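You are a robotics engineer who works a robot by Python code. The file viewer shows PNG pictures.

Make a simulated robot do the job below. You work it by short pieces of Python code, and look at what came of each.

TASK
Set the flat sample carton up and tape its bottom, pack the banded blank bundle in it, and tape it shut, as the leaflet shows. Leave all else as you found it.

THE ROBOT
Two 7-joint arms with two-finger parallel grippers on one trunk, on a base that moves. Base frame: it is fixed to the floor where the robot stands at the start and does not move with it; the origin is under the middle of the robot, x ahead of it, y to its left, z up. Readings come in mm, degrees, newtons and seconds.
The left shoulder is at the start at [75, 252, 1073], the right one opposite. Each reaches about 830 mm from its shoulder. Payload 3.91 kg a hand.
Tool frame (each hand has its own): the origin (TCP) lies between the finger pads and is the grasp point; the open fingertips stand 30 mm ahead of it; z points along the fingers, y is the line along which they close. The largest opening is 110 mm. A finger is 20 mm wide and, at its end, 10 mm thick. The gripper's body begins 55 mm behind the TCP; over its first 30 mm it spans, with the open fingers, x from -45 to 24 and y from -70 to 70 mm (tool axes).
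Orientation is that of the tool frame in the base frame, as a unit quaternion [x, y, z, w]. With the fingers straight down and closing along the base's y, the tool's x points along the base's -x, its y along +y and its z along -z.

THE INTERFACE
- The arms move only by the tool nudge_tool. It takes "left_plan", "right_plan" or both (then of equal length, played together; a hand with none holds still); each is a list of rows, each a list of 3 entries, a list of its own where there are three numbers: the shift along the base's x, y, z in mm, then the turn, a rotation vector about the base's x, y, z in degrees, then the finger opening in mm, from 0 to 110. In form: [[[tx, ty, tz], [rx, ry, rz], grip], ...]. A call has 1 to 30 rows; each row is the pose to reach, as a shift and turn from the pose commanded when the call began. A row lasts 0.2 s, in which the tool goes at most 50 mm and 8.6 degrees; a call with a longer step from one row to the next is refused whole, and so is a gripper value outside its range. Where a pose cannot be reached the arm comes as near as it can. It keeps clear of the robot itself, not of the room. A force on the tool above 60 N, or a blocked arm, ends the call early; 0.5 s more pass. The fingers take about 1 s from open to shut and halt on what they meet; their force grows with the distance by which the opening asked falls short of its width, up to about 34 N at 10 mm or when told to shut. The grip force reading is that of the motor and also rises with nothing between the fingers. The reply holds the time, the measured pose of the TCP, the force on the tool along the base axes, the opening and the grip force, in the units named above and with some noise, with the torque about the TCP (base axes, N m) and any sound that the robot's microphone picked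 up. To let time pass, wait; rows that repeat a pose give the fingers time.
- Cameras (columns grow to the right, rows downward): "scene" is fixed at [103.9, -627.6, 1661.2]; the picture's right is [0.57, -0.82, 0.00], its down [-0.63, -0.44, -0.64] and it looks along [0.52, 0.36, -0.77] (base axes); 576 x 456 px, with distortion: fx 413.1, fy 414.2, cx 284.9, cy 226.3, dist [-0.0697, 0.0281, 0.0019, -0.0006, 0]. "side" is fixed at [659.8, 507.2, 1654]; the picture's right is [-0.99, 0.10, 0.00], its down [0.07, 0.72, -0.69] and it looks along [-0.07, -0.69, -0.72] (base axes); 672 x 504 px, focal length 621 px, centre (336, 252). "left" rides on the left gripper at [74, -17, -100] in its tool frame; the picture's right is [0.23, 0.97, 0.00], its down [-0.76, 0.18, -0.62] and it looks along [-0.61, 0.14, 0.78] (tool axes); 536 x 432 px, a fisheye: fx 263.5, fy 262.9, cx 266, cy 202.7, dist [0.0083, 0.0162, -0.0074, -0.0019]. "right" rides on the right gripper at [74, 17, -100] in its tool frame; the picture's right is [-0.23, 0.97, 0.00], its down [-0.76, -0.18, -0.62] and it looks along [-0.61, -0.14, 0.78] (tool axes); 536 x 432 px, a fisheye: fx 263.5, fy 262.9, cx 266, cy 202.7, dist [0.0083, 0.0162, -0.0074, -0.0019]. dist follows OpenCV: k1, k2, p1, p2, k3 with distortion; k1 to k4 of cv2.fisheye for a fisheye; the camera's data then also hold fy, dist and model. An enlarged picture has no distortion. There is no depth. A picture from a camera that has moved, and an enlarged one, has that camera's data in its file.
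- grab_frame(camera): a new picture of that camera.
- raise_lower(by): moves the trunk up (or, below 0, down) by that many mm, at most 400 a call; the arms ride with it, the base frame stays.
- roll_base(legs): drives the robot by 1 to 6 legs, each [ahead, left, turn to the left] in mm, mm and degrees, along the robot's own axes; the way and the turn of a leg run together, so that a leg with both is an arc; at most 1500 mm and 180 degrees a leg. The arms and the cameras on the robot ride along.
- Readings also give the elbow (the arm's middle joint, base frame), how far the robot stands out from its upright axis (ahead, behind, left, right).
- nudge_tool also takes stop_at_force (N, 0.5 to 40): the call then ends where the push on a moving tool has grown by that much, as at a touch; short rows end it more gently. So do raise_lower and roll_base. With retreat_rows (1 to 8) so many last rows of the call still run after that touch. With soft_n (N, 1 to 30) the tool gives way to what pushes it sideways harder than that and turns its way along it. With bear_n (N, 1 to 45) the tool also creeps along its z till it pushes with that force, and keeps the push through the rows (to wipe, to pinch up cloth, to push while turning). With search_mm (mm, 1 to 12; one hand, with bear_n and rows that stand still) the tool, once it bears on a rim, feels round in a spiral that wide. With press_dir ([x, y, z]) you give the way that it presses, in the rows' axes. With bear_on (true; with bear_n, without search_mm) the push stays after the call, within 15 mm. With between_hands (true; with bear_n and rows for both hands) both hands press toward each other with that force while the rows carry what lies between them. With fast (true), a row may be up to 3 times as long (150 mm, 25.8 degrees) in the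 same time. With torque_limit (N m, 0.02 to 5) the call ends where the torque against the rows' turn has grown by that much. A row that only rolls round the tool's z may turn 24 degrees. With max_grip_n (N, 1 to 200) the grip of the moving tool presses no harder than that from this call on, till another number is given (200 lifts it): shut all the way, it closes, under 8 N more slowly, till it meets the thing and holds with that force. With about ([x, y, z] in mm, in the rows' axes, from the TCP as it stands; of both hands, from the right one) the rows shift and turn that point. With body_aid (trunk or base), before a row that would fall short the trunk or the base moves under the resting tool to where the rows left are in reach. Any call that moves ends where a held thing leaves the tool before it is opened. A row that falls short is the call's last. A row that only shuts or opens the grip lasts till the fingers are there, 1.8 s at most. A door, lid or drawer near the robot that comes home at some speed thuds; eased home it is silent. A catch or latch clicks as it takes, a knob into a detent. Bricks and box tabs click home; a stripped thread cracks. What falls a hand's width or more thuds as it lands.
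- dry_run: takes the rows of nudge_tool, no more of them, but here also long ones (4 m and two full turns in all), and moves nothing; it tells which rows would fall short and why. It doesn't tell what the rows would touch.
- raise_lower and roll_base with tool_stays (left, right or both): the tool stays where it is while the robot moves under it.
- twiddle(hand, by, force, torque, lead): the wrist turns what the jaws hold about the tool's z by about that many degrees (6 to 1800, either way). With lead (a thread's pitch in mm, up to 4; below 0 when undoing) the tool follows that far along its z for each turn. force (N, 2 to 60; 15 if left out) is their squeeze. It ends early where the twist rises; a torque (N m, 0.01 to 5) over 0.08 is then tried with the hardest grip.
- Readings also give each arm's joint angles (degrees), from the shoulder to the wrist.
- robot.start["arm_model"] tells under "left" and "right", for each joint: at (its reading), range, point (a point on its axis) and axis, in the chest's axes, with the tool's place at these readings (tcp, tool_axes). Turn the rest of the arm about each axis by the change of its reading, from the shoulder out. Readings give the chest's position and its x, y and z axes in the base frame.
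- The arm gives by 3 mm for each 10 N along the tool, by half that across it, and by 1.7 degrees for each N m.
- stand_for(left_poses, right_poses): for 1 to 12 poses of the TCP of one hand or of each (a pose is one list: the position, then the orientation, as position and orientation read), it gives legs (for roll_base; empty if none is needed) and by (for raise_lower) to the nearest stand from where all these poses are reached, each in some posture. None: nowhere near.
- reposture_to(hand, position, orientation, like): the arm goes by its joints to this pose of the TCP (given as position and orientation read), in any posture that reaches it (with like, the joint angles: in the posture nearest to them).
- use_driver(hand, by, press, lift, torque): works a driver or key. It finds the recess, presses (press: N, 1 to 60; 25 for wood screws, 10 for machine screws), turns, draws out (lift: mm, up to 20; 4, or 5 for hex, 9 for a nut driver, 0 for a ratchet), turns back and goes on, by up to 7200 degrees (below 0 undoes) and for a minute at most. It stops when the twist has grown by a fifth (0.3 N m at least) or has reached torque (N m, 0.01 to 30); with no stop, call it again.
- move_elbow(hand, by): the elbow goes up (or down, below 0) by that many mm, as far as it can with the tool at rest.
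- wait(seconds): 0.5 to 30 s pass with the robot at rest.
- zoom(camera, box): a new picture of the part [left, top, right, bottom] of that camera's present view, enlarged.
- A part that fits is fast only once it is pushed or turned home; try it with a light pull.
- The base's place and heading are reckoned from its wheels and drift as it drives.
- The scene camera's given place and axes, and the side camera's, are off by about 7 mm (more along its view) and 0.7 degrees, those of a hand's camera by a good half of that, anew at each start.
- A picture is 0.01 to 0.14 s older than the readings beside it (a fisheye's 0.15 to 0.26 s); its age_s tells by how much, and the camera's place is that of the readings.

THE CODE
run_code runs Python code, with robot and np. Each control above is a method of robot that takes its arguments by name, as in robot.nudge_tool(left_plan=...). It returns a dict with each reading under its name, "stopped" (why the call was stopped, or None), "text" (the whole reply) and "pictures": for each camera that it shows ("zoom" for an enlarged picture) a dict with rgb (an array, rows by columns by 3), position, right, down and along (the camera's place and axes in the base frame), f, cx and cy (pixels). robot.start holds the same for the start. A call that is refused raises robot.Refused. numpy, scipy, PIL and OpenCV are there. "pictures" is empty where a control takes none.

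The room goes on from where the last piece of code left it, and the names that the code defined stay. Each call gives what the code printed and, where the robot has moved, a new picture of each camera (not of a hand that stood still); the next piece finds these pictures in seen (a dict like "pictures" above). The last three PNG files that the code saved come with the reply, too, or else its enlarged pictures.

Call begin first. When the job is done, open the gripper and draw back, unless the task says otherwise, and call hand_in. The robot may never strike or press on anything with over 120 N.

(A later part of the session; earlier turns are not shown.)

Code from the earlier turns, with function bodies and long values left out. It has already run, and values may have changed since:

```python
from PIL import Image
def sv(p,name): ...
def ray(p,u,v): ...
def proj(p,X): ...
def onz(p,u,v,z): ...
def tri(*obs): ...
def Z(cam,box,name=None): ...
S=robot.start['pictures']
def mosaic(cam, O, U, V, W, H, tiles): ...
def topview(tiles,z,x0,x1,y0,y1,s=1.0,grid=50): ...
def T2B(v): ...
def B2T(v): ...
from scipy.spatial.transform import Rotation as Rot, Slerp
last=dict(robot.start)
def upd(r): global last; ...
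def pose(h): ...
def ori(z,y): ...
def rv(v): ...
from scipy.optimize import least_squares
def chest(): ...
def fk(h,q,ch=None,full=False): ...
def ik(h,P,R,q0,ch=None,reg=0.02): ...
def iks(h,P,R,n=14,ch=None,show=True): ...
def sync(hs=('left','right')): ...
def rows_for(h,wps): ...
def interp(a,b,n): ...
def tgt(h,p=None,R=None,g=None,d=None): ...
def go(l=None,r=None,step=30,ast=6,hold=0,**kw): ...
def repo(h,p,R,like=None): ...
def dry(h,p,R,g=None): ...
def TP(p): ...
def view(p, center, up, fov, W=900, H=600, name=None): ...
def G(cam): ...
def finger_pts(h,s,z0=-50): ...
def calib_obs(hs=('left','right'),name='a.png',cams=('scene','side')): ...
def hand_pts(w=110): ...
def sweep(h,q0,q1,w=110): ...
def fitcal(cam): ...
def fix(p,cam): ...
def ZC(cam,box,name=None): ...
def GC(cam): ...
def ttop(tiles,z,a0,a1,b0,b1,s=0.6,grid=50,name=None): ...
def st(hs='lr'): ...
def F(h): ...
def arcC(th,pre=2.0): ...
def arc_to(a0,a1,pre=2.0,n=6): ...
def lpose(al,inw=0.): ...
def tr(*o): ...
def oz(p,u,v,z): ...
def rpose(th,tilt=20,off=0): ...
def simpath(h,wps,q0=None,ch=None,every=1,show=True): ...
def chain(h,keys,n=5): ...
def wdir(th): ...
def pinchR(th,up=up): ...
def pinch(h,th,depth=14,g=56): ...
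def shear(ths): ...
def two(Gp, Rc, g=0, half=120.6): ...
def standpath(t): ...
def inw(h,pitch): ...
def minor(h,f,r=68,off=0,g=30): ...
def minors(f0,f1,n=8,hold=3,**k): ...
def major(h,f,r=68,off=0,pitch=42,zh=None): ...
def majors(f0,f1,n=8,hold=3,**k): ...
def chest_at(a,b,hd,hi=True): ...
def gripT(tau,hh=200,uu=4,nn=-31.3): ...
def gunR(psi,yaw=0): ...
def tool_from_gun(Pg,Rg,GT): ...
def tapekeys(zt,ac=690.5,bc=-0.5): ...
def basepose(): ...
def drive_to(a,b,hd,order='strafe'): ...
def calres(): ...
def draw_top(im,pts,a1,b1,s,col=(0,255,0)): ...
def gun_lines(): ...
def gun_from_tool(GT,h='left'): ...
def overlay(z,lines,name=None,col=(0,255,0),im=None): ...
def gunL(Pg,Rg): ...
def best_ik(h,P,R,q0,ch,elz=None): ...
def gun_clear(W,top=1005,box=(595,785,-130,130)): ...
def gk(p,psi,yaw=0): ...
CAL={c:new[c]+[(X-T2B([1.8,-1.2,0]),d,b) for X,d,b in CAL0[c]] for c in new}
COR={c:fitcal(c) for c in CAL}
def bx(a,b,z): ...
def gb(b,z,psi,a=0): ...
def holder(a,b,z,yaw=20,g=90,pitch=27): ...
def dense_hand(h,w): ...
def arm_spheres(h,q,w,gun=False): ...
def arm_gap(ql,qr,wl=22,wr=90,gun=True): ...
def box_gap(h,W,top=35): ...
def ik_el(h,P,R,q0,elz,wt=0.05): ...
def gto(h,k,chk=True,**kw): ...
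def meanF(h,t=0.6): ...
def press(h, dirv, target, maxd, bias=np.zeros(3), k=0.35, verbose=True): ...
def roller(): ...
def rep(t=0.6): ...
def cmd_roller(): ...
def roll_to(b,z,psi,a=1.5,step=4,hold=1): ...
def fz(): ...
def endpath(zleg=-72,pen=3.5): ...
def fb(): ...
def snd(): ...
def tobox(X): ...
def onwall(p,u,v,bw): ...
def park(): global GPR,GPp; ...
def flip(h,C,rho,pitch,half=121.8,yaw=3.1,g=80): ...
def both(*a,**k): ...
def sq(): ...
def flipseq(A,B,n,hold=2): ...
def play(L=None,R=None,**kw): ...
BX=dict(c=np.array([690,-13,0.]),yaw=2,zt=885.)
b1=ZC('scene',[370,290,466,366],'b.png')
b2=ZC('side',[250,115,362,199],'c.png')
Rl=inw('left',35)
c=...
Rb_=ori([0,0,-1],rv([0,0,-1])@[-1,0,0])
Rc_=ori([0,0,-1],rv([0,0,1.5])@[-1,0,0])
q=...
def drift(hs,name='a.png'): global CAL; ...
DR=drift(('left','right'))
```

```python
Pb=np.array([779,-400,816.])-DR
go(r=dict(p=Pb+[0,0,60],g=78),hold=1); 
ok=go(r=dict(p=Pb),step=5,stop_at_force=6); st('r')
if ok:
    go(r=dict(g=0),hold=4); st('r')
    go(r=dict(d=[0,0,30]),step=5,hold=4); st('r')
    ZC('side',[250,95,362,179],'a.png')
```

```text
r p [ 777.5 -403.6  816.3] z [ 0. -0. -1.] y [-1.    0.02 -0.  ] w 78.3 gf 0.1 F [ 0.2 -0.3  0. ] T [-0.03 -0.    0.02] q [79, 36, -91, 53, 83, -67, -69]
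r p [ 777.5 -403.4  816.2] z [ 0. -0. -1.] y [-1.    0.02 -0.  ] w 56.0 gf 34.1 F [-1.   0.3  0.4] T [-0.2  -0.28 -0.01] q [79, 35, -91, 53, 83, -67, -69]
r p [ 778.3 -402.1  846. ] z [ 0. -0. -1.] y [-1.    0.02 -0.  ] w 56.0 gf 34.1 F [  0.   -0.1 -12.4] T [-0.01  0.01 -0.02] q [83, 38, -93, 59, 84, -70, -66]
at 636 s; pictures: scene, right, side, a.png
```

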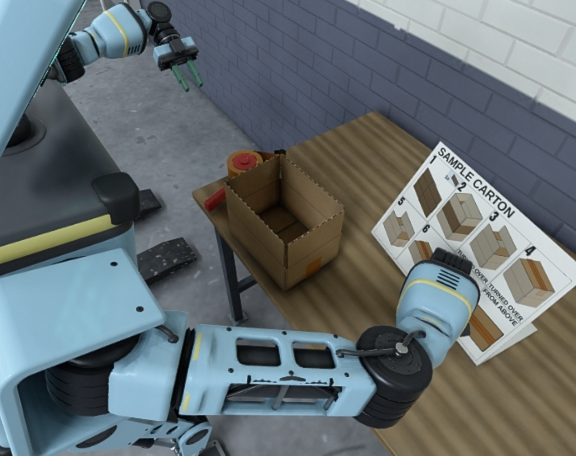

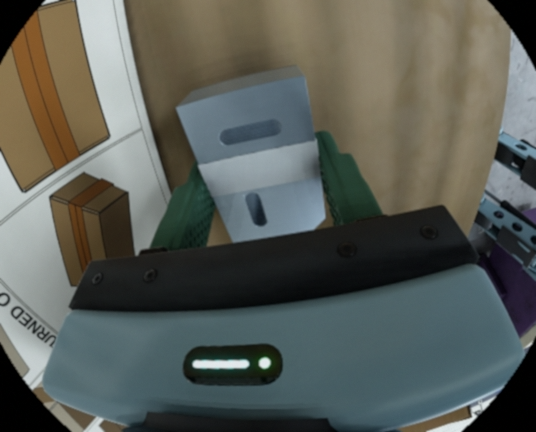

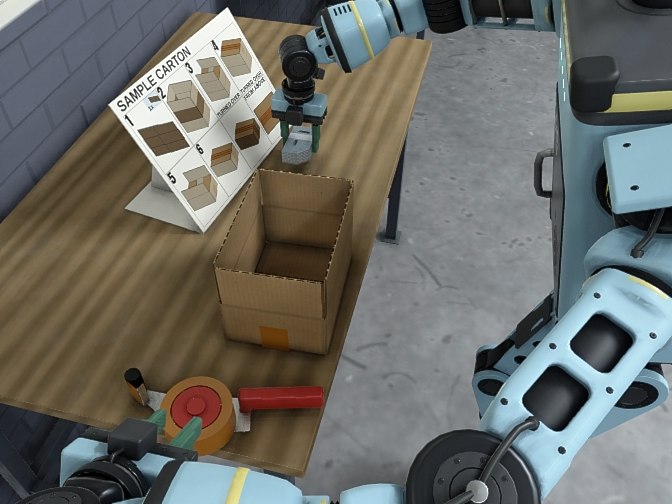

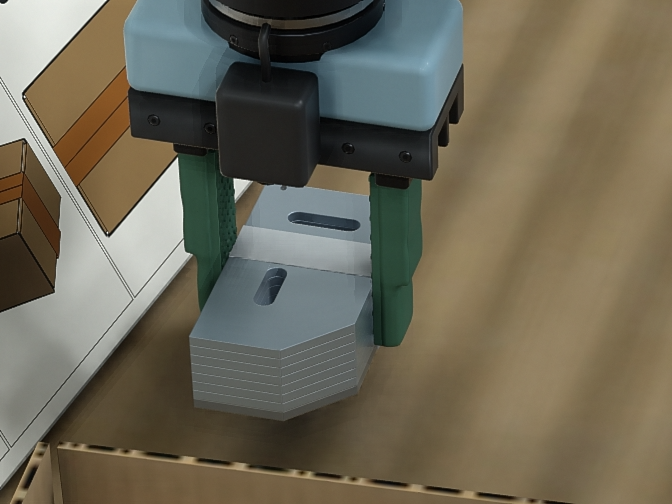

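```python
Pc=np.array([694.3,-14.3,0])-DR
go(r=dict(p=[735,-380,920]),step=20); go(r=dict(p=[700,-290,1030]),step=20); st('r')
go(r=dict(p=Pc+[0,0,1030],R=Rc_),step=20,hold=2); st('r'); print(B2T(last['right_elbow']))
qs_=simpath('right',chain('right',[(Pc+[0,0,824],Rc_,0)],4))
def rim_gap(h,q):
    A=arm_spheres(h,q,56);t=np.linspace(-1,1,25);Rb=rv([0,0,1.5])
    rim=np.array([[s*86.5,120*x,0] for s in(-1,1) for x in t]+[[86.5*x,s*120,0] for s in(-1,1) for x in t])@Rb.T+Pc+[0,0,969]
    D=np.linalg.norm(A[:,None,:3]-rim[None],axis=2)-A[:,3:4];i,j=np.unravel_index(D.argmin(),D.shape);return round(D[i,j]),A[i].round(),rim[j].round()
for q in qs_: print(rim_gap('right',q))
ttop([G('right')],968,570,830,-170,150,s=0.45,grid=20,name='a.png');
```

```text
r p [ 698.5 -289.6 1032.2] z [ 0. -0. -1.] y [-1.    0.02 -0.  ] w 56.0 gf 34.0 F [ -0.8   0.1 -12.1] T [-0.02  0.07  0.03] q [99, 46, -89, 99, 88, -89, -35]
r p [ 694.1  -17.2 1031.4] z [ 0. -0. -1.] y [-1.   -0.02 -0.  ] w 56.0 gf 33.8 F [  0.5  -0.7 -11.7] T [0.01 0.01 0.03] q [99, 5, -89, 76, 86, -90, -19]
[ 572.32 -300.15 1221.9 ]
0 e0 m28 [94, 5, -92, 75, 83, -86, -20] el [ 567. -297. 1195.]
1 e0 m26 [90, 3, -95, 72, 80, -81, -21] el [ 562. -291. 1169.]
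2 e0 m25 [85, 2, -97, 67, 77, -77, -24] el [ 555. -281. 1142.]
3 e0 m22 [81, -1, -99, 59, 75, -72, -27] el [ 544. -267. 1116.]
(47, array([654., -28., 973.,   0.]), array([608., -29., 969.]))
(21, array([624.,  -8., 982.,   0.]), array([607.,  -9., 969.]))
(20, array([624.,  -8., 981.,   0.]), array([607.,  -9., 969.]))
(28, array([ 644., -100., 1048.,   58.]), array([609., -99., 969.]))
at 643 s; pictures: scene, right, side, a.png
```

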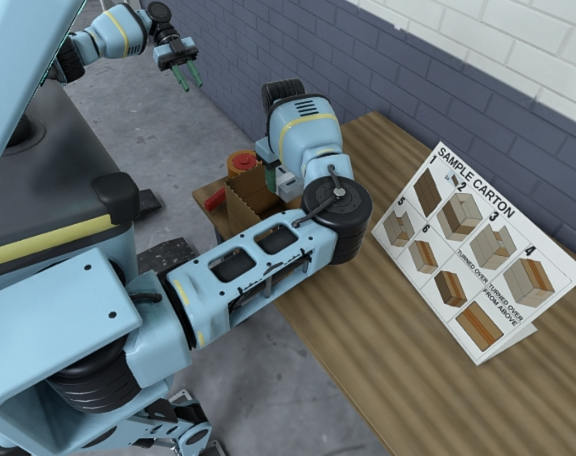

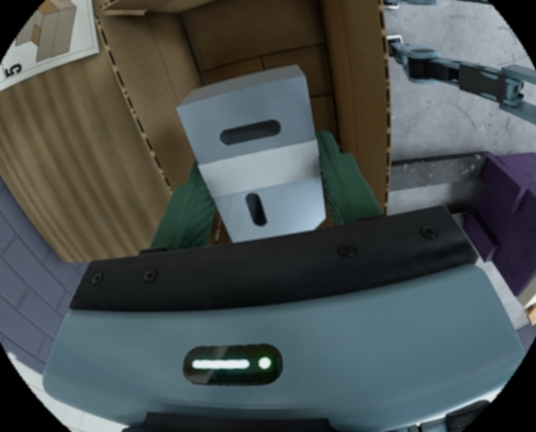

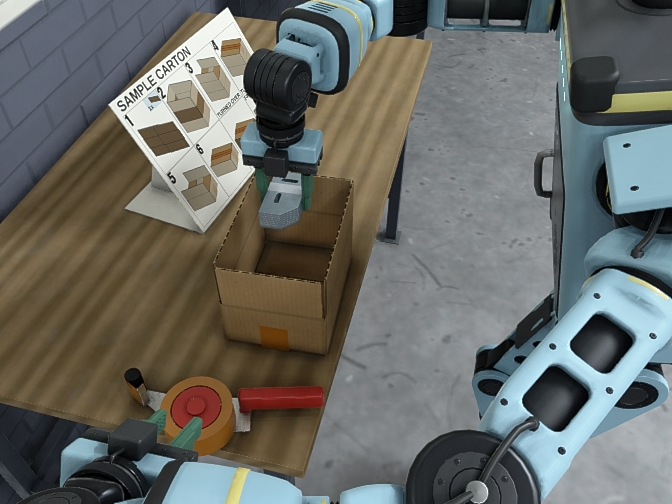

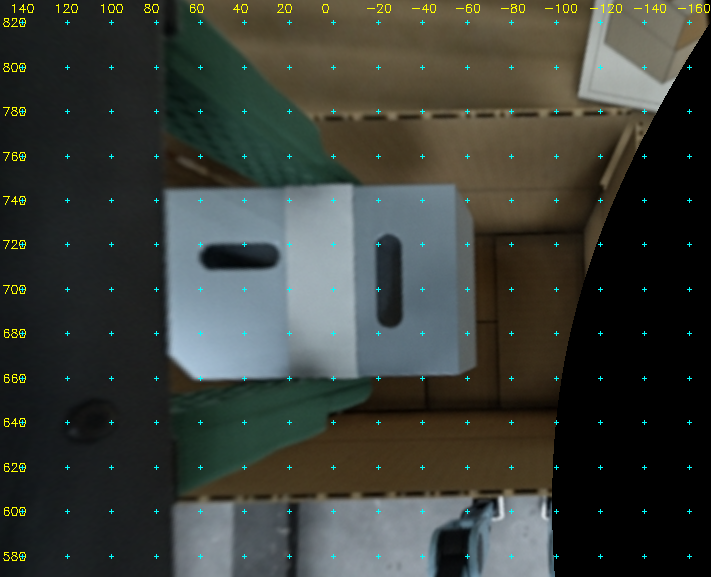

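```python
Pc=np.array([693.3,-10,0.])
go(r=dict(p=Pc+[0,0,1025]),hold=1)
ok=go(r=dict(p=Pc+[0,0,900]),step=5,stop_at_force=5); st('r'); print(rim_gap('right',last['right_joint angles']),B2T(last['right_elbow']))
if ok:
    ok=go(r=dict(p=Pc+[0,0,835]),step=5,stop_at_force=5); st('r'); print(rim_gap('right',last['right_joint angles']))
if ok:
    for i in range(10):
        go(r=dict(d=[0,0,-2.5]),hold=1); f=meanF('right'); print(pose('right')[0],f)
        if f[2]>-1.5: break
```

```text
r p [692.6 -11.2 901.9] z [ 0. -0. -1.] y [-1.   -0.02 -0.  ] w 56.0 gf 34.1 F [ -0.5   0.2 -12.1] T [-0.03  0.01  0.  ] q [88, 2, -96, 69, 78, -79, -22]
(20, array([622.,  -1., 957.,   0.]), array([607.,  -2., 969.])) [ 559.15 -279.84 1158.3 ]
r p [694.8  -9.5 835.6] z [ 0. -0. -1.] y [-1.   -0.02 -0.  ] w 56.0 gf 33.8 F [  0.6  -0.5 -12.5] T [-0.05  0.02  0.01] q [82, -1, -98, 60, 75, -74, -26]
(29, array([ 695., -101.,  966.,    0.]), array([ 696., -130.,  969.]))
[693.5  -10.45 834.8 ] [ -0.28  -0.1  -12.6 ]
[693.97 -10.29 830.8 ] [ -1.14  -0.08 -11.4 ]
[692.73 -10.08 829.2 ] [ -0.61   0.85 -12.5 ]
[693.66 -10.92 825.4 ] [ -1.23  -0.43 -12.9 ]
[692.8   -9.95 825.4 ] [ -0.19   0.25 -12.1 ]
[693.71  -9.53 824.8 ] [-2.7  -1.99 -4.2 ]
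[693.58  -9.47 824.6 ] [ 0.58 -0.75  2.9 ]
at 662 s; pictures: scene, right, side
```

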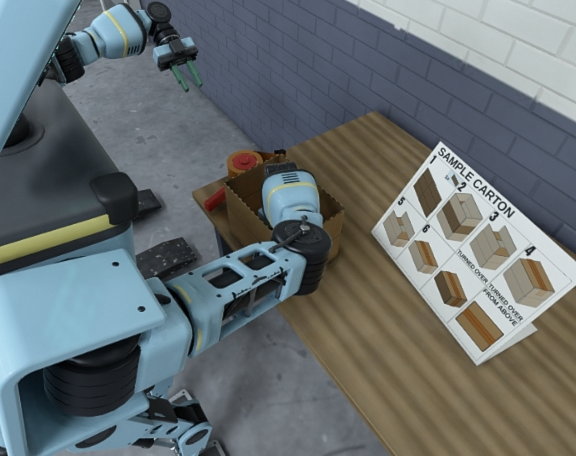

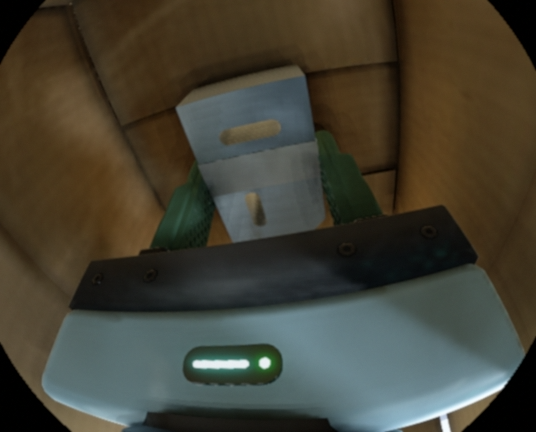

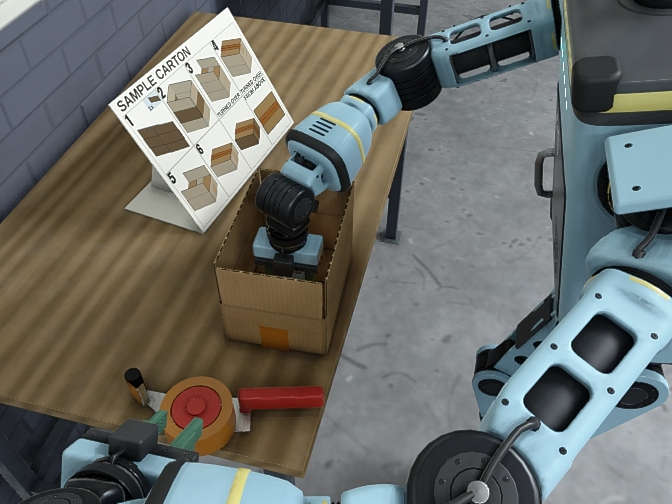

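```python
go(r=dict(g=76),hold=3)
go(r=dict(p=Pc+[0,0,1030]),step=12,hold=1); st('r')
pr=G('right'); sv(pr,'c.png')
go(r=dict(p=[690,-260,1020],R=inw('right',35),g=30),l=dict(p=[690,260,1000],R=inw('left',35),g=30),hold=2); st()
z1=ZC('scene',[200,140,360,300]); z2=ZC('side',[190,160,400,370])
im=np.hstack([ttop([z1],969,570,830,-170,150,s=0.45,grid=20),ttop([z2],969,570,830,-170,150,s=0.45,grid=20)]);Image.fromarray(im).save('a.png')
DR=drift(('left','right'),'b.png')
```

```text
r p [ 691.5  -11.2 1031.7] z [ 0.  0. -1.] y [-1.   -0.02  0.  ] w 75.8 gf 0.2 F [1.1 0.7 0.1] T [ 0.04 -0.01 -0.04] q [98, 4, -88, 76, 86, -91, -19]
l p [ 689.9  259.6 1000.3] z [-0.   -0.82 -0.57] y [ 1. -0. -0.] w 30.4 gf 0.1 F [ 0.5 -0.3 -0.4] T [ 0.01 -0.01 -0.01] q [69, 61, -64, 82, 131, -72, -85]
r p [ 691.  -260.  1020.6] z [-0.    0.82 -0.57] y [-1. -0.  0.] w 30.1 gf 0.1 F [-0.1 -0.8 -0.3] T [ 0.   -0.03 -0.02] q [68, 56, -62, 94, 122, -63, -69]
scene left -1 shift mm [-1.8 -0.5] err 0.09 True
scene left 1 shift mm [-0.9 -1.4] err 0.09 True
scene right -1 shift mm [ 2.4 -4.4] err 0.17 True
scene right 1 shift mm [ 2.3 -2.7] err 0.08 True
side left -1 shift mm [-8.7  7.9] err 0.42 False
side left 1 shift mm [26.1 10. ] err 0.79 False
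side right -1 shift mm [-14.7   5. ] err 0.07 True
side right 1 shift mm [-13.    5.3] err 0.06 True
scene [-0.7  1.6  1.5]
scene [0.5 1.6 2.2]
scene [2.2 2.1 2.4]
scene [1.1 1.2 1.2]
side [1.6 0.4 0.1]
side [ 0.3  0.1 -0. ]
seen minus reckoned [1.2 2.1 0. ]
at 671 s; pictures: scene, right, left, side, c.png, a.png, b.png
```

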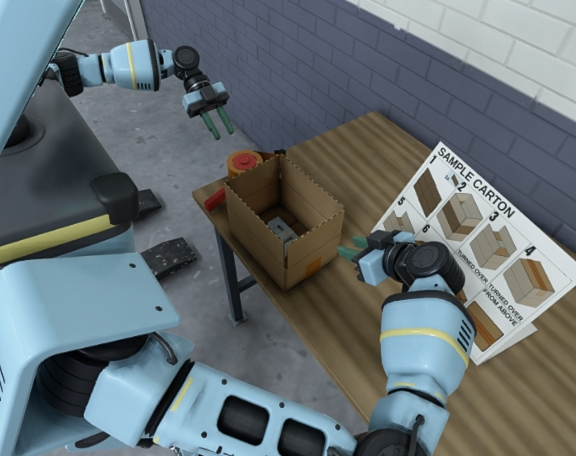

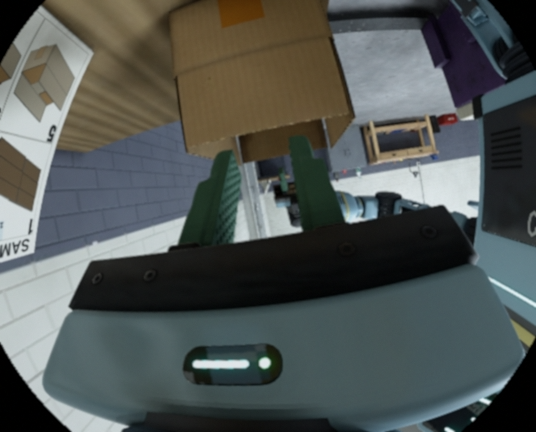

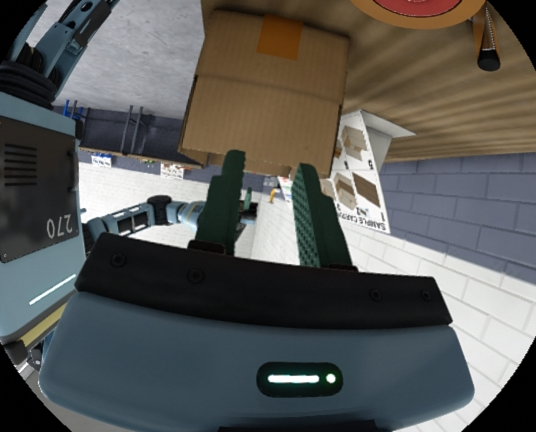

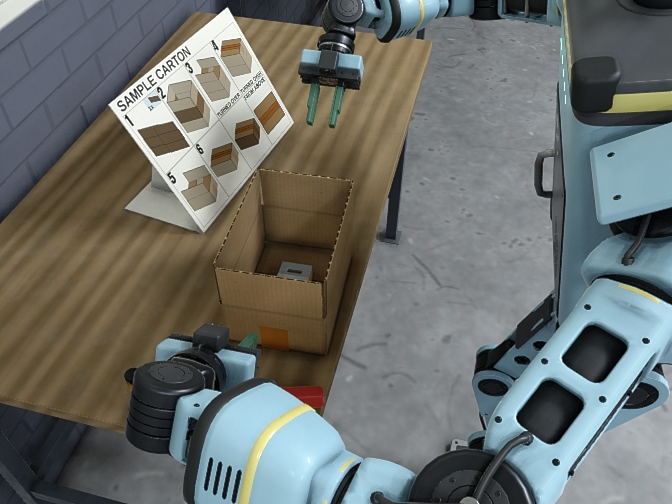

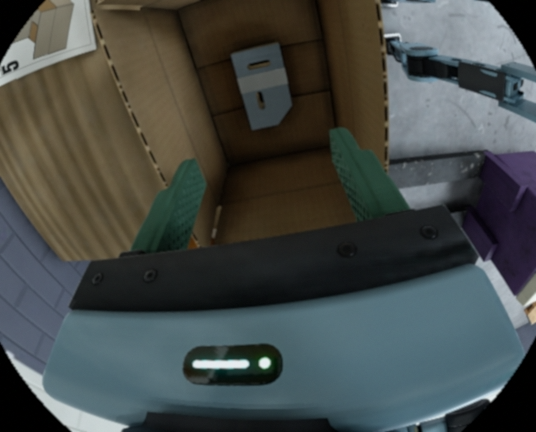

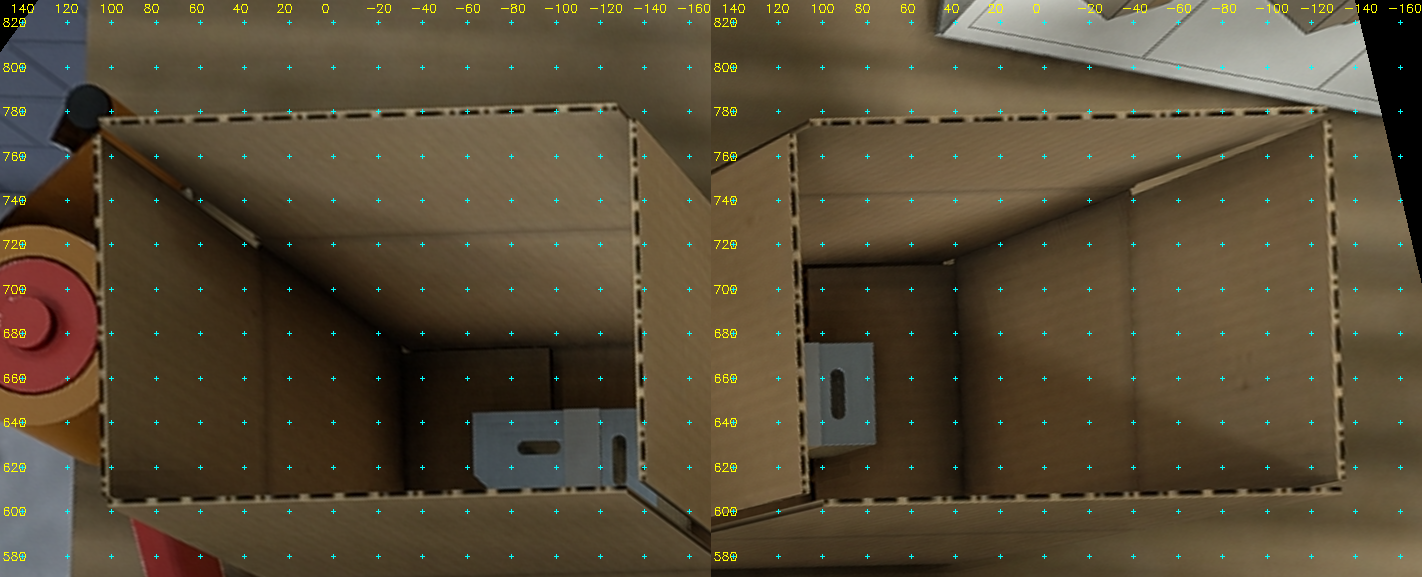

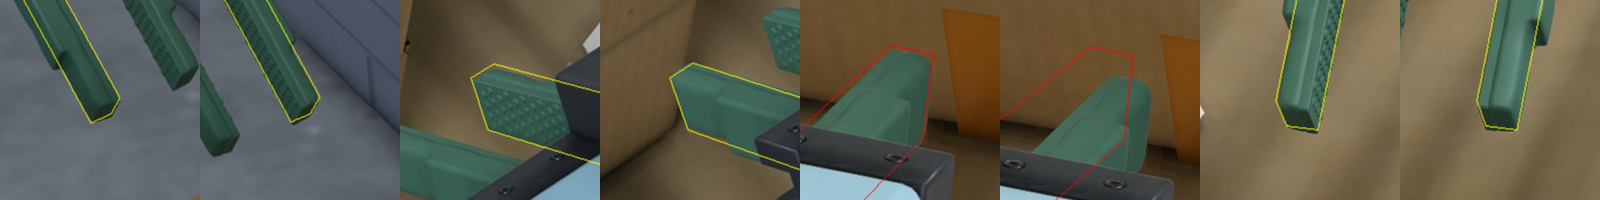

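```python
BOX=dict(a=693.0,b=-16.0,z=882.5)
a,b=minor('left',0,off=8),minor('right',0,off=8)
go(l=dict(p=a[0],R=a[1]),r=dict(p=b[0],R=b[1]),step=15,hold=2)
ok=minors(0,30,8) and minors(30,60,8) and minors(60,95,8) and minors(95,115,5) and minors(115,128,5,hold=8)
minors(128,75,10,hold=0)
go(l=dict(d=[0,60,100]),r=dict(d=[0,-60,100]));go(l=dict(d=[0,130,0],R=inw('left',35)),r=dict(d=[0,-110,0],R=inw('right',35)),hold=2)
z1=ZC('scene',[200,140,360,300],'b.png'); z2=ZC('side',[190,160,400,370],'c.png')
```

```text
30 [-0.6  3.9 -0.2] [-0.5 -3.2  0.5] None
60 [0.8 2.6 2.9] [-1.2 -2.6  2.6] None
95 [ 0.3 -0.1  3.5] [-1.2 -0.6  2.1] None
115 [0.1 0.  2.9] [0.1 0.3 2.9] None
128 [ 0.3 -2.1  2.1] [-0.7  1.5  3.8] None
75 [ 0.2  0.5 -0.2] [ 0.1 -0.8  0.7] None
at 691 s; pictures: scene, right, left, side, b.png, c.png
```

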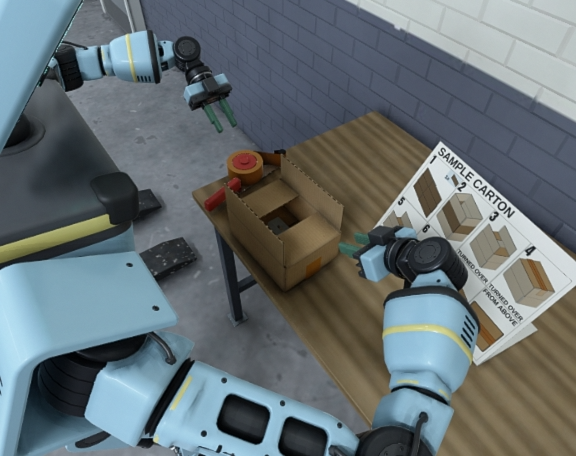

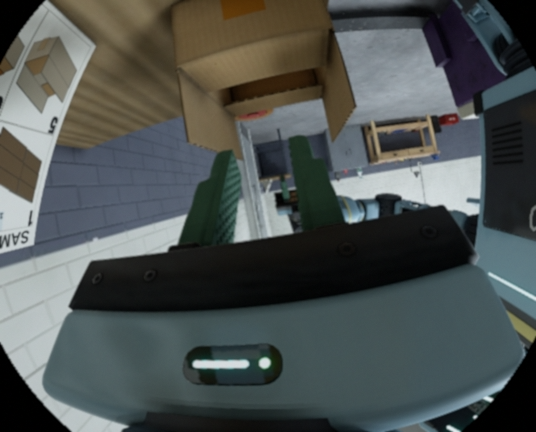

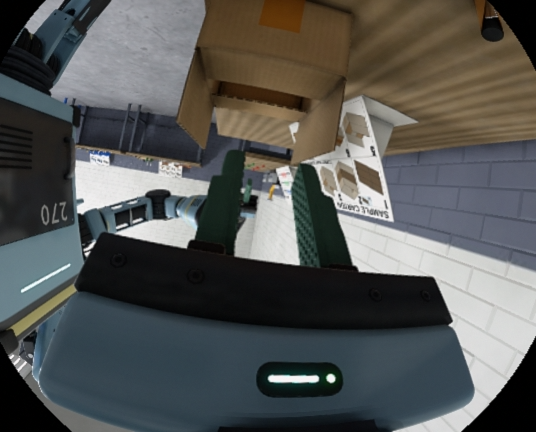

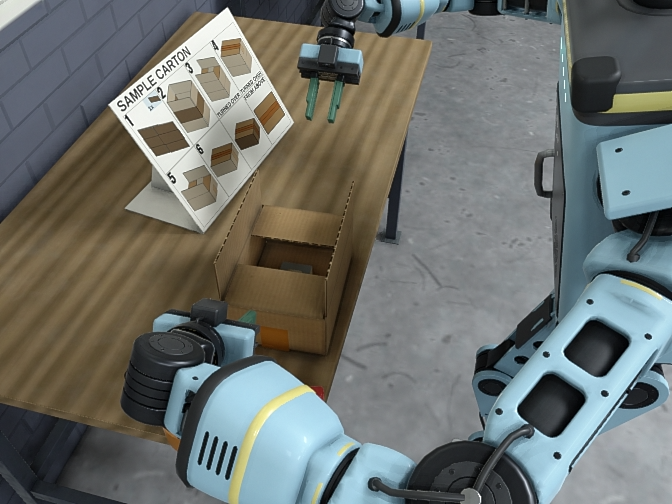

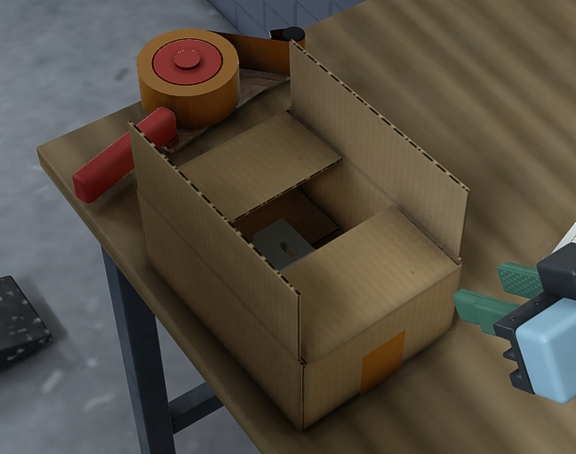

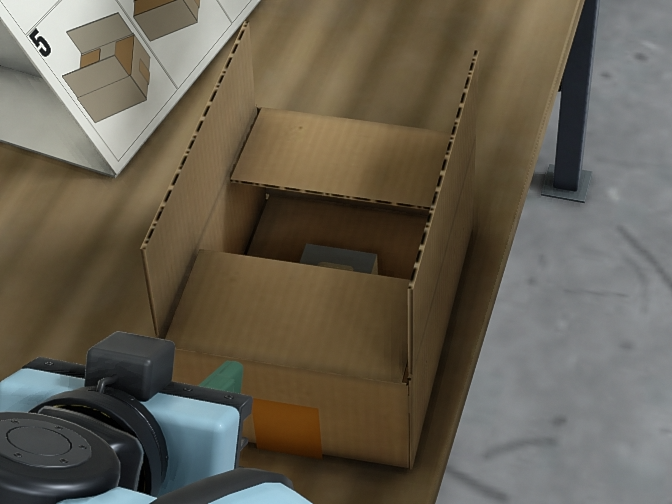

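```python
st()
print(BOX, DR, BX)
ZC('scene',[200,140,360,300],'a.png'); ZC('side',[190,160,400,370],'b.png')
```

```text
l p [ 692.8  246.5 1028.6] z [-0.   -0.82 -0.57] y [ 1.  0. -0.] w 29.8 gf 0.1 F [ 0.6  0.5 -0.3] T [-0.02 -0.02 -0.04] q [74, 62, -67, 85, 132, -71, -81]
r p [ 692.3 -259.5 1031. ] z [ 0.    0.82 -0.57] y [-1.  0. -0.] w 30.1 gf 0.1 F [-0.6  0.4 -0.7] T [0. 0. 0.] q [71, 56, -63, 94, 122, -63, -68]
{'a': 693.0, 'b': -16.0, 'z': 882.5} [1.21 2.12 0.  ] {'c': array([690., -13.,   0.]), 'yaw': 2, 'zt': 885.0}
at 691 s; pictures: a.png, b.png
```

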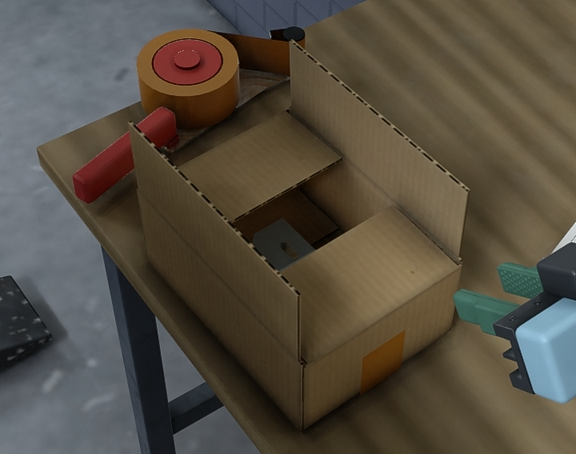

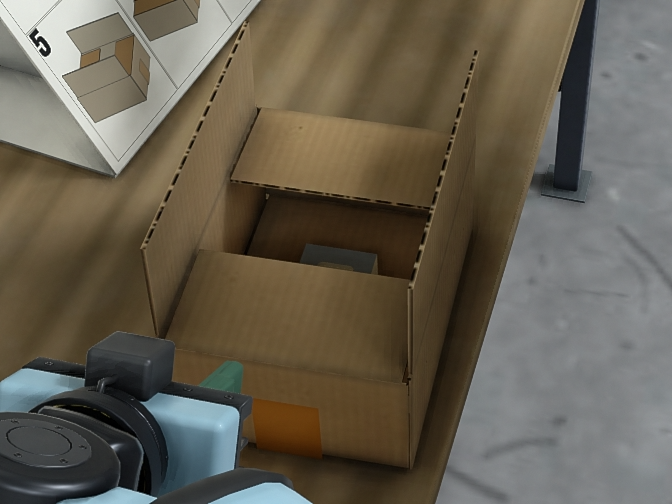

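```python
for f in (0,45,96):
    print(f,major('left',f)[0].round(1),major('right',f)[0].round(1))
print(major('left',0,off=14)[0],major('right',0,off=14)[0])
```

```text
0 [792.3  -0.4 980. ] [593.7 -31.6 980. ]
45 [743.6  -0.4 961.5] [642.4 -31.6 961.5]
96 [722.5  -0.4 906.9] [663.5 -31.6 906.9]
[806.3   -0.4  980.01] [579.7  -31.6  980.01]
at 691 s; pictures: none, as the robot has not moved
```

```python
a,b=major('left',0,off=14),major('right',0,off=14)
WL=[(a[0]+[0,130,40],a[1],0),a]+[major('left',f) for f in (0,30,60,96)]
WR=[(b[0]+[0,-130,40],b[1],0),b]+[major('right',f) for f in (0,30,60,96)]
ql=simpath('left',WL);qr=simpath('right',WR)
print([arm_gap(x,y,0,0,False)[0] for x,y in zip(ql,qr)])
ok=go(l=dict(p=WL[0][0],R=a[1],g=0),r=dict(p=WR[0][0],R=b[1],g=0),step=25,hold=2)
if ok: ok=go(l=dict(p=a[0]),r=dict(p=b[0]),step=15,hold=2)
st()
ZC('scene',[200,140,360,300],'a.png'); ZC('side',[190,160,400,370],'b.png')
```

```text
0 e0 m43 [85, 34, -75, 59, 121, -71, -75] el [ 513.  365. 1166.]
1 e0 m43 [83, 20, -78, 56, 117, -61, -69] el [ 539.  290. 1145.]
2 e0 m46 [83, 23, -79, 62, 116, -59, -66] el [ 534.  305. 1143.]
3 e0 m51 [81, 28, -80, 74, 113, -54, -61] el [ 520.  334. 1137.]
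4 e0 m53 [79, 31, -82, 79, 111, -50, -59] el [ 509.  348. 1126.]
5 e0 m53 [75, 30, -83, 78, 110, -48, -63] el [ 502.  344. 1106.]
0 e0 m20 [69, 57, -69, 124, 97, -52, -35] el [ 416. -565. 1138.]
1 e0 m28 [68, 34, -75, 116, 75, -51, -18] el [ 482. -465. 1083.]
2 e0 m31 [68, 34, -74, 113, 78, -51, -20] el [ 485. -461. 1085.]
3 e0 m39 [69, 31, -73, 105, 83, -51, -28] el [ 492. -450. 1085.]
4 e0 m47 [68, 29, -73, 97, 86, -50, -35] el [ 494. -437. 1077.]
5 e0 m50 [65, 27, -74, 91, 87, -48, -42] el [ 488. -426. 1060.]
[309, 101, 79, 54, 53, 35]
l p [807.5  -2.1 980. ] z [ 0.   -0.74 -0.67] y [ 1. -0.  0.] w 0.0 gf 26.5 F [ 0.1 -0.5  0.6] T [-0.01 -0.03 -0.01] q [83, 20, -77, 56, 116, -62, -69]
r p [578.3 -31.4 980.7] z [ 0.    0.74 -0.67] y [-1.  0.  0.] w 0.0 gf 26.2 F [ 0.1  0.4 -0.2] T [ 0.02 -0.03  0.01] q [72, 35, -80, 116, 76, -47, -15]
at 696 s; pictures: scene, right, left, side, a.png, b.png
```

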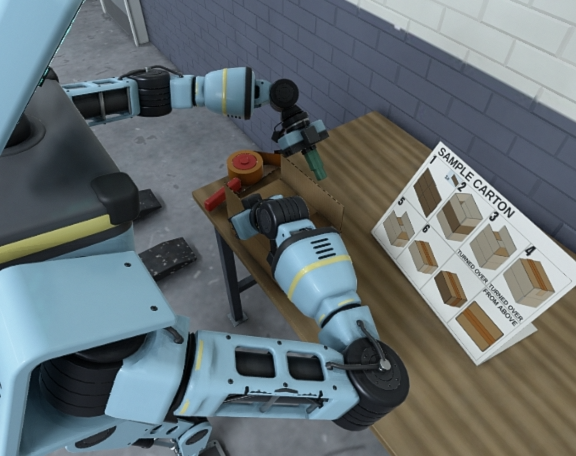

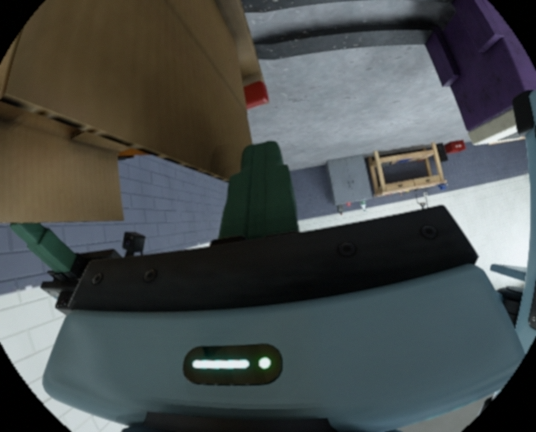

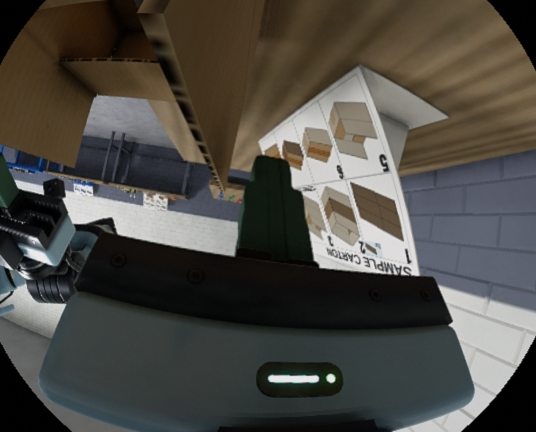

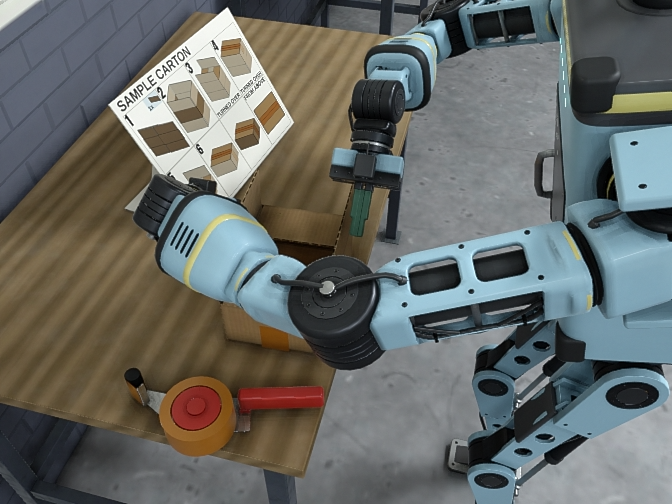

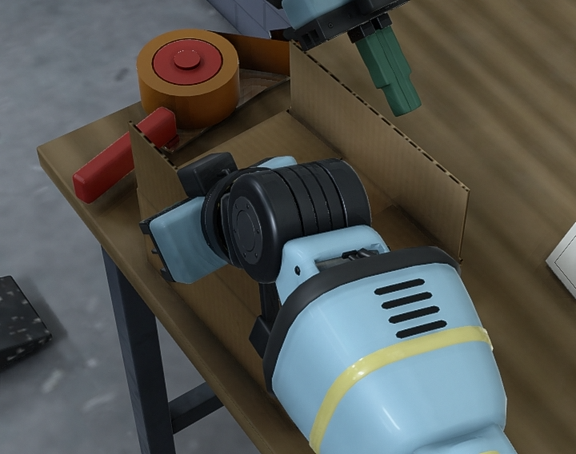

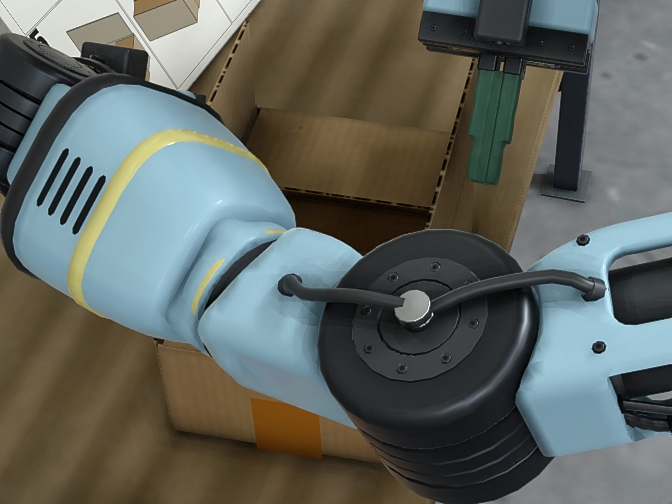

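```python
ok=go(l=dict(p=major('left',0)[0]),r=dict(p=major('right',0)[0]),step=4,hold=2); print(F('left'),F('right'))
ok=ok and majors(0,20) and majors(20,45) and majors(45,70)
st()
ZC('scene',[200,140,360,300],'a.png'); ZC('side',[190,160,400,370],'b.png')
```

```text
[-0.3 -0.   0.6] [-0.1 -0.3  0.5]
20 [ 5.5 -0.7  1.2] [-4.1  1.   3.9] None
45 [ 2.8 -1.9  5.1] [-2.5  0.8  5.8] None
70 [-1.4 -3.7  5.7] [0.4 1.8 5.1] None
l p [726.4  -2.7 940.1] z [ 0.   -0.75 -0.66] y [ 1. -0.  0.] w 0.0 gf 26.0 F [-1.4 -3.7  5.7] T [-0.19  0.05  0.03] q [77, 31, -81, 80, 111, -50, -60]
r p [658.7 -30.2 940.4] z [ 0.    0.75 -0.66] y [-1.    0.   -0.01] w 0.0 gf 25.6 F [0.4 1.8 5.1] T [ 0.17 -0.03  0.02] q [71, 29, -78, 95, 89, -46, -37]
at 705 s; pictures: scene, right, left, side, a.png, b.png
```

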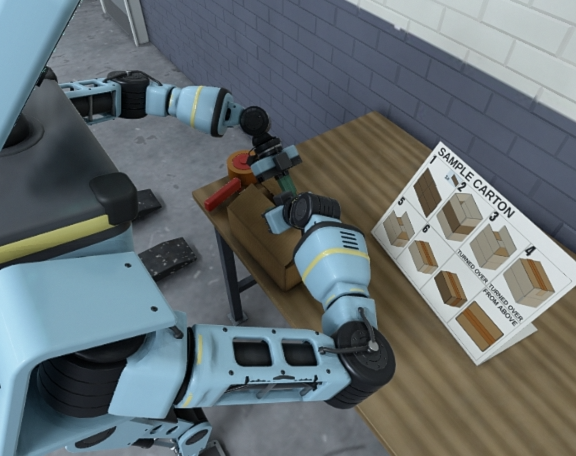

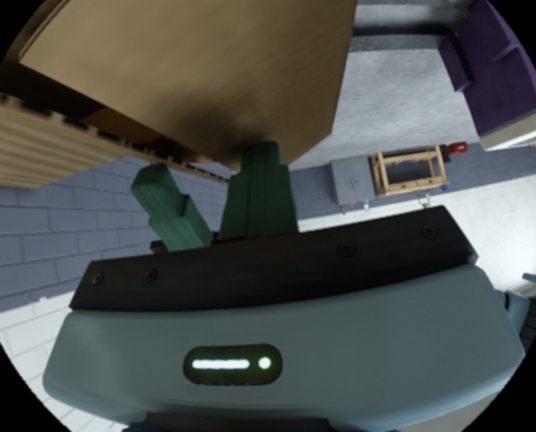

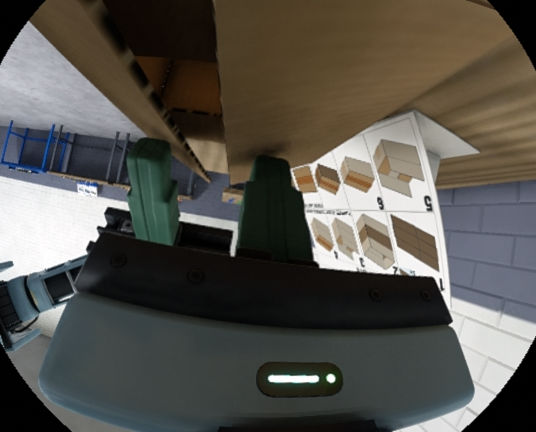

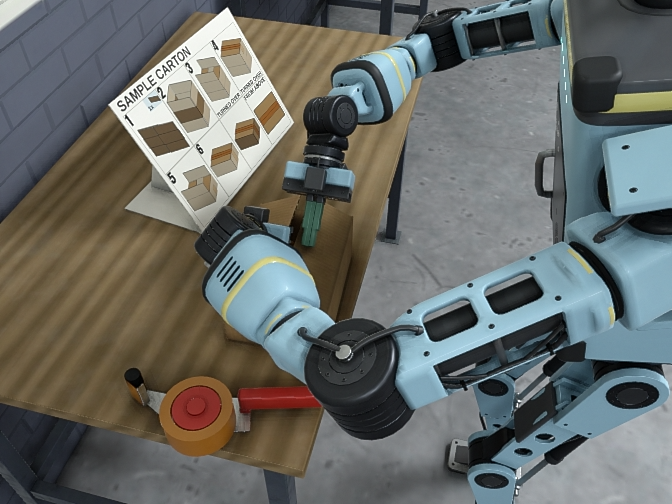

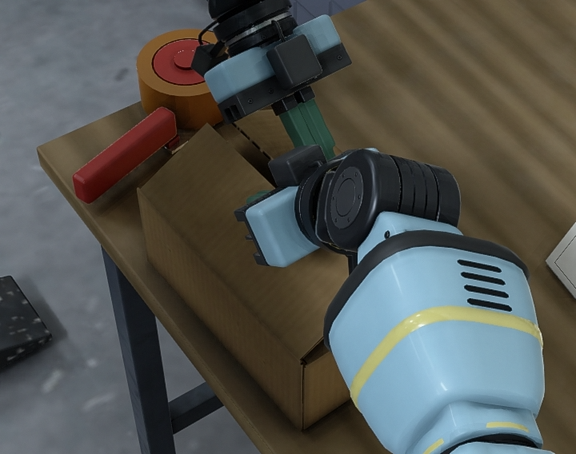

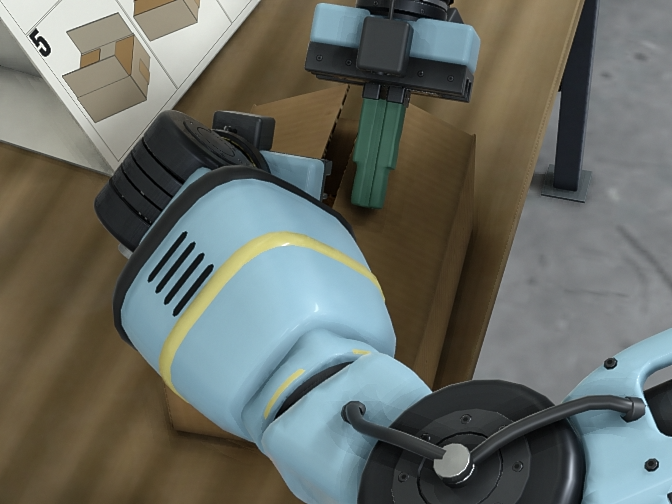

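```python
ok=majors(70,85)
f=85
while ok and f<98:
    ok=majors(f,f+2,n=2,hold=3); f+=2
    if F('left')[2]>8 or F('right')[2]>8: break
fM=f
st()
ZC('scene',[200,140,360,300],'a.png'); ZC('side',[190,160,400,370],'b.png')
```

```text
85 [-1.5 -0.8  4.7] [2.  0.6 4.8] None
87 [-0.9 -1.1  4.9] [0.  1.7 4.1] None
89 [-0.6  0.1  4.6] [-0.8  1.4  4. ] None
91 [-0.   0.1  4.7] [-1.   0.3  3.7] None
93 [-0.6 -0.5  4.5] [0.4 0.8 3.6] None
95 [0.2 0.7 6.7] [ 0.7 -0.3  4.1] None
97 [ 0.2  1.1 11.5] [ 0.6 -0.4  8.3] None
l p [722.6  -2.  911.5] z [ 0.   -0.75 -0.66] y [ 1.   -0.    0.01] w 0.0 gf 26.3 F [ 0.2  1.1 11.5] T [-0.17 -0.02  0.01] q [74, 30, -81, 78, 110, -48, -63]
r p [662.9 -30.6 911. ] z [ 0.01  0.75 -0.66] y [-1.    0.01 -0.01] w 0.0 gf 25.3 F [ 0.6 -0.4  8.3] T [ 0.1  -0.03  0.04] q [68, 28, -78, 91, 90, -45, -42]
at 715 s; pictures: scene, right, left, side, a.png, b.png
```

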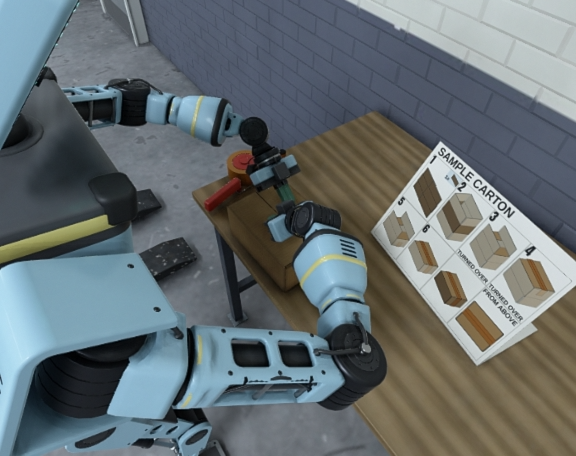

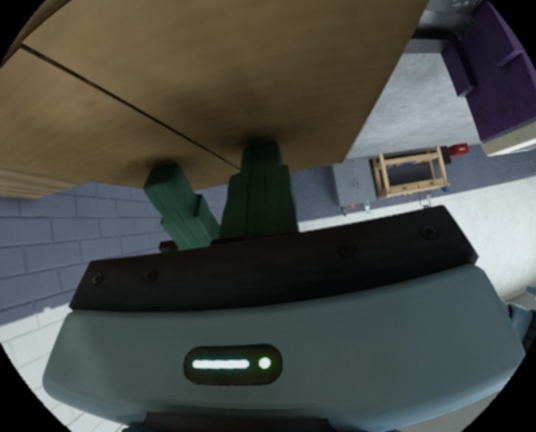

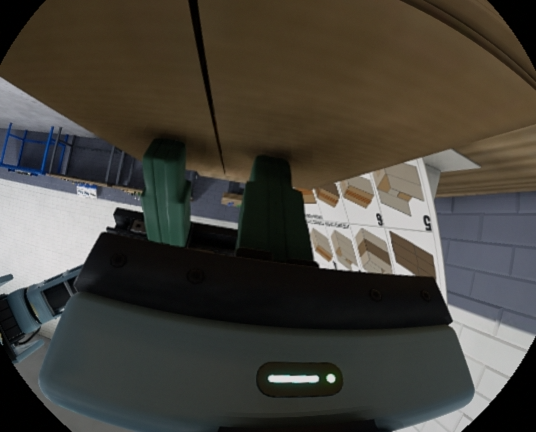

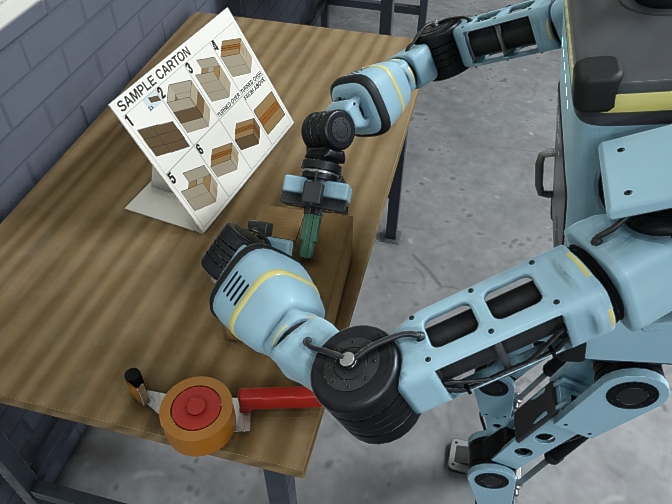

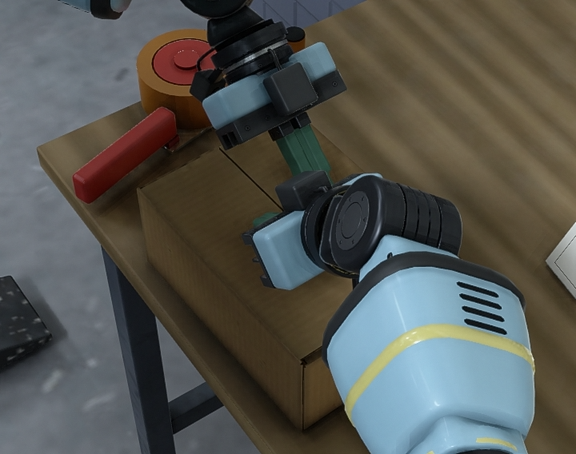

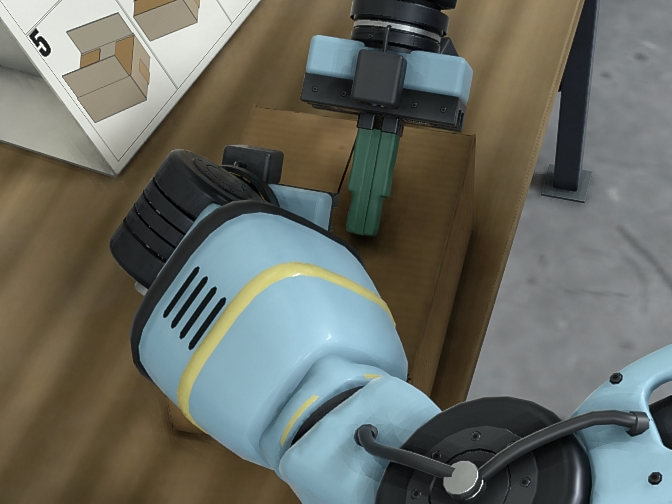

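```python
for h in ('left','right'):
    p,R=pose(h); print(h,'tip z',(p+R@np.array([10,0,30.]))[2].round(1))
upd(robot.wait(seconds=30)); print(F('left'),F('right'))
upd(robot.wait(seconds=15)); print(F('left'),F('right'))
majors(fM,80,n=6); majors(80,50,n=8)
ok=go(l=dict(d=[0,130,80]),r=dict(d=[0,-130,80]),step=20,hold=2)
st()
ZC('scene',[200,140,360,300],'a.png'); ZC('side',[190,160,400,370],'b.png')
```

```text
left tip z 884.2
right tip z 883.7
[-0.3 -0.6 10.7] [1.1 0.7 7.2]
[-1.1  0.1 10.7] [-0.9  1.1  6.2]
80 [1.1 2.5 0.4] [ 0.1 -0.5  1.6] None
50 [-0.6  0.4 -0.4] [-0.2 -0.7 -1.2] None
l p [ 739.4  129.3 1037.2] z [ 0.   -0.74 -0.67] y [1. 0. 0.] w 0.0 gf 26.1 F [ 0.2  0.4 -0.6] T [ 0.01  0.   -0.04] q [84, 46, -76, 83, 120, -65, -65]
r p [ 645.2 -160.8 1037.5] z [ 0.    0.74 -0.67] y [-1.  0. -0.] w 0.0 gf 25.6 F [-0.1  0.8  0.2] T [0.02 0.02 0.01] q [75, 51, -70, 110, 104, -56, -42]
at 768 s; pictures: scene, right, left, side, a.png, b.png
```

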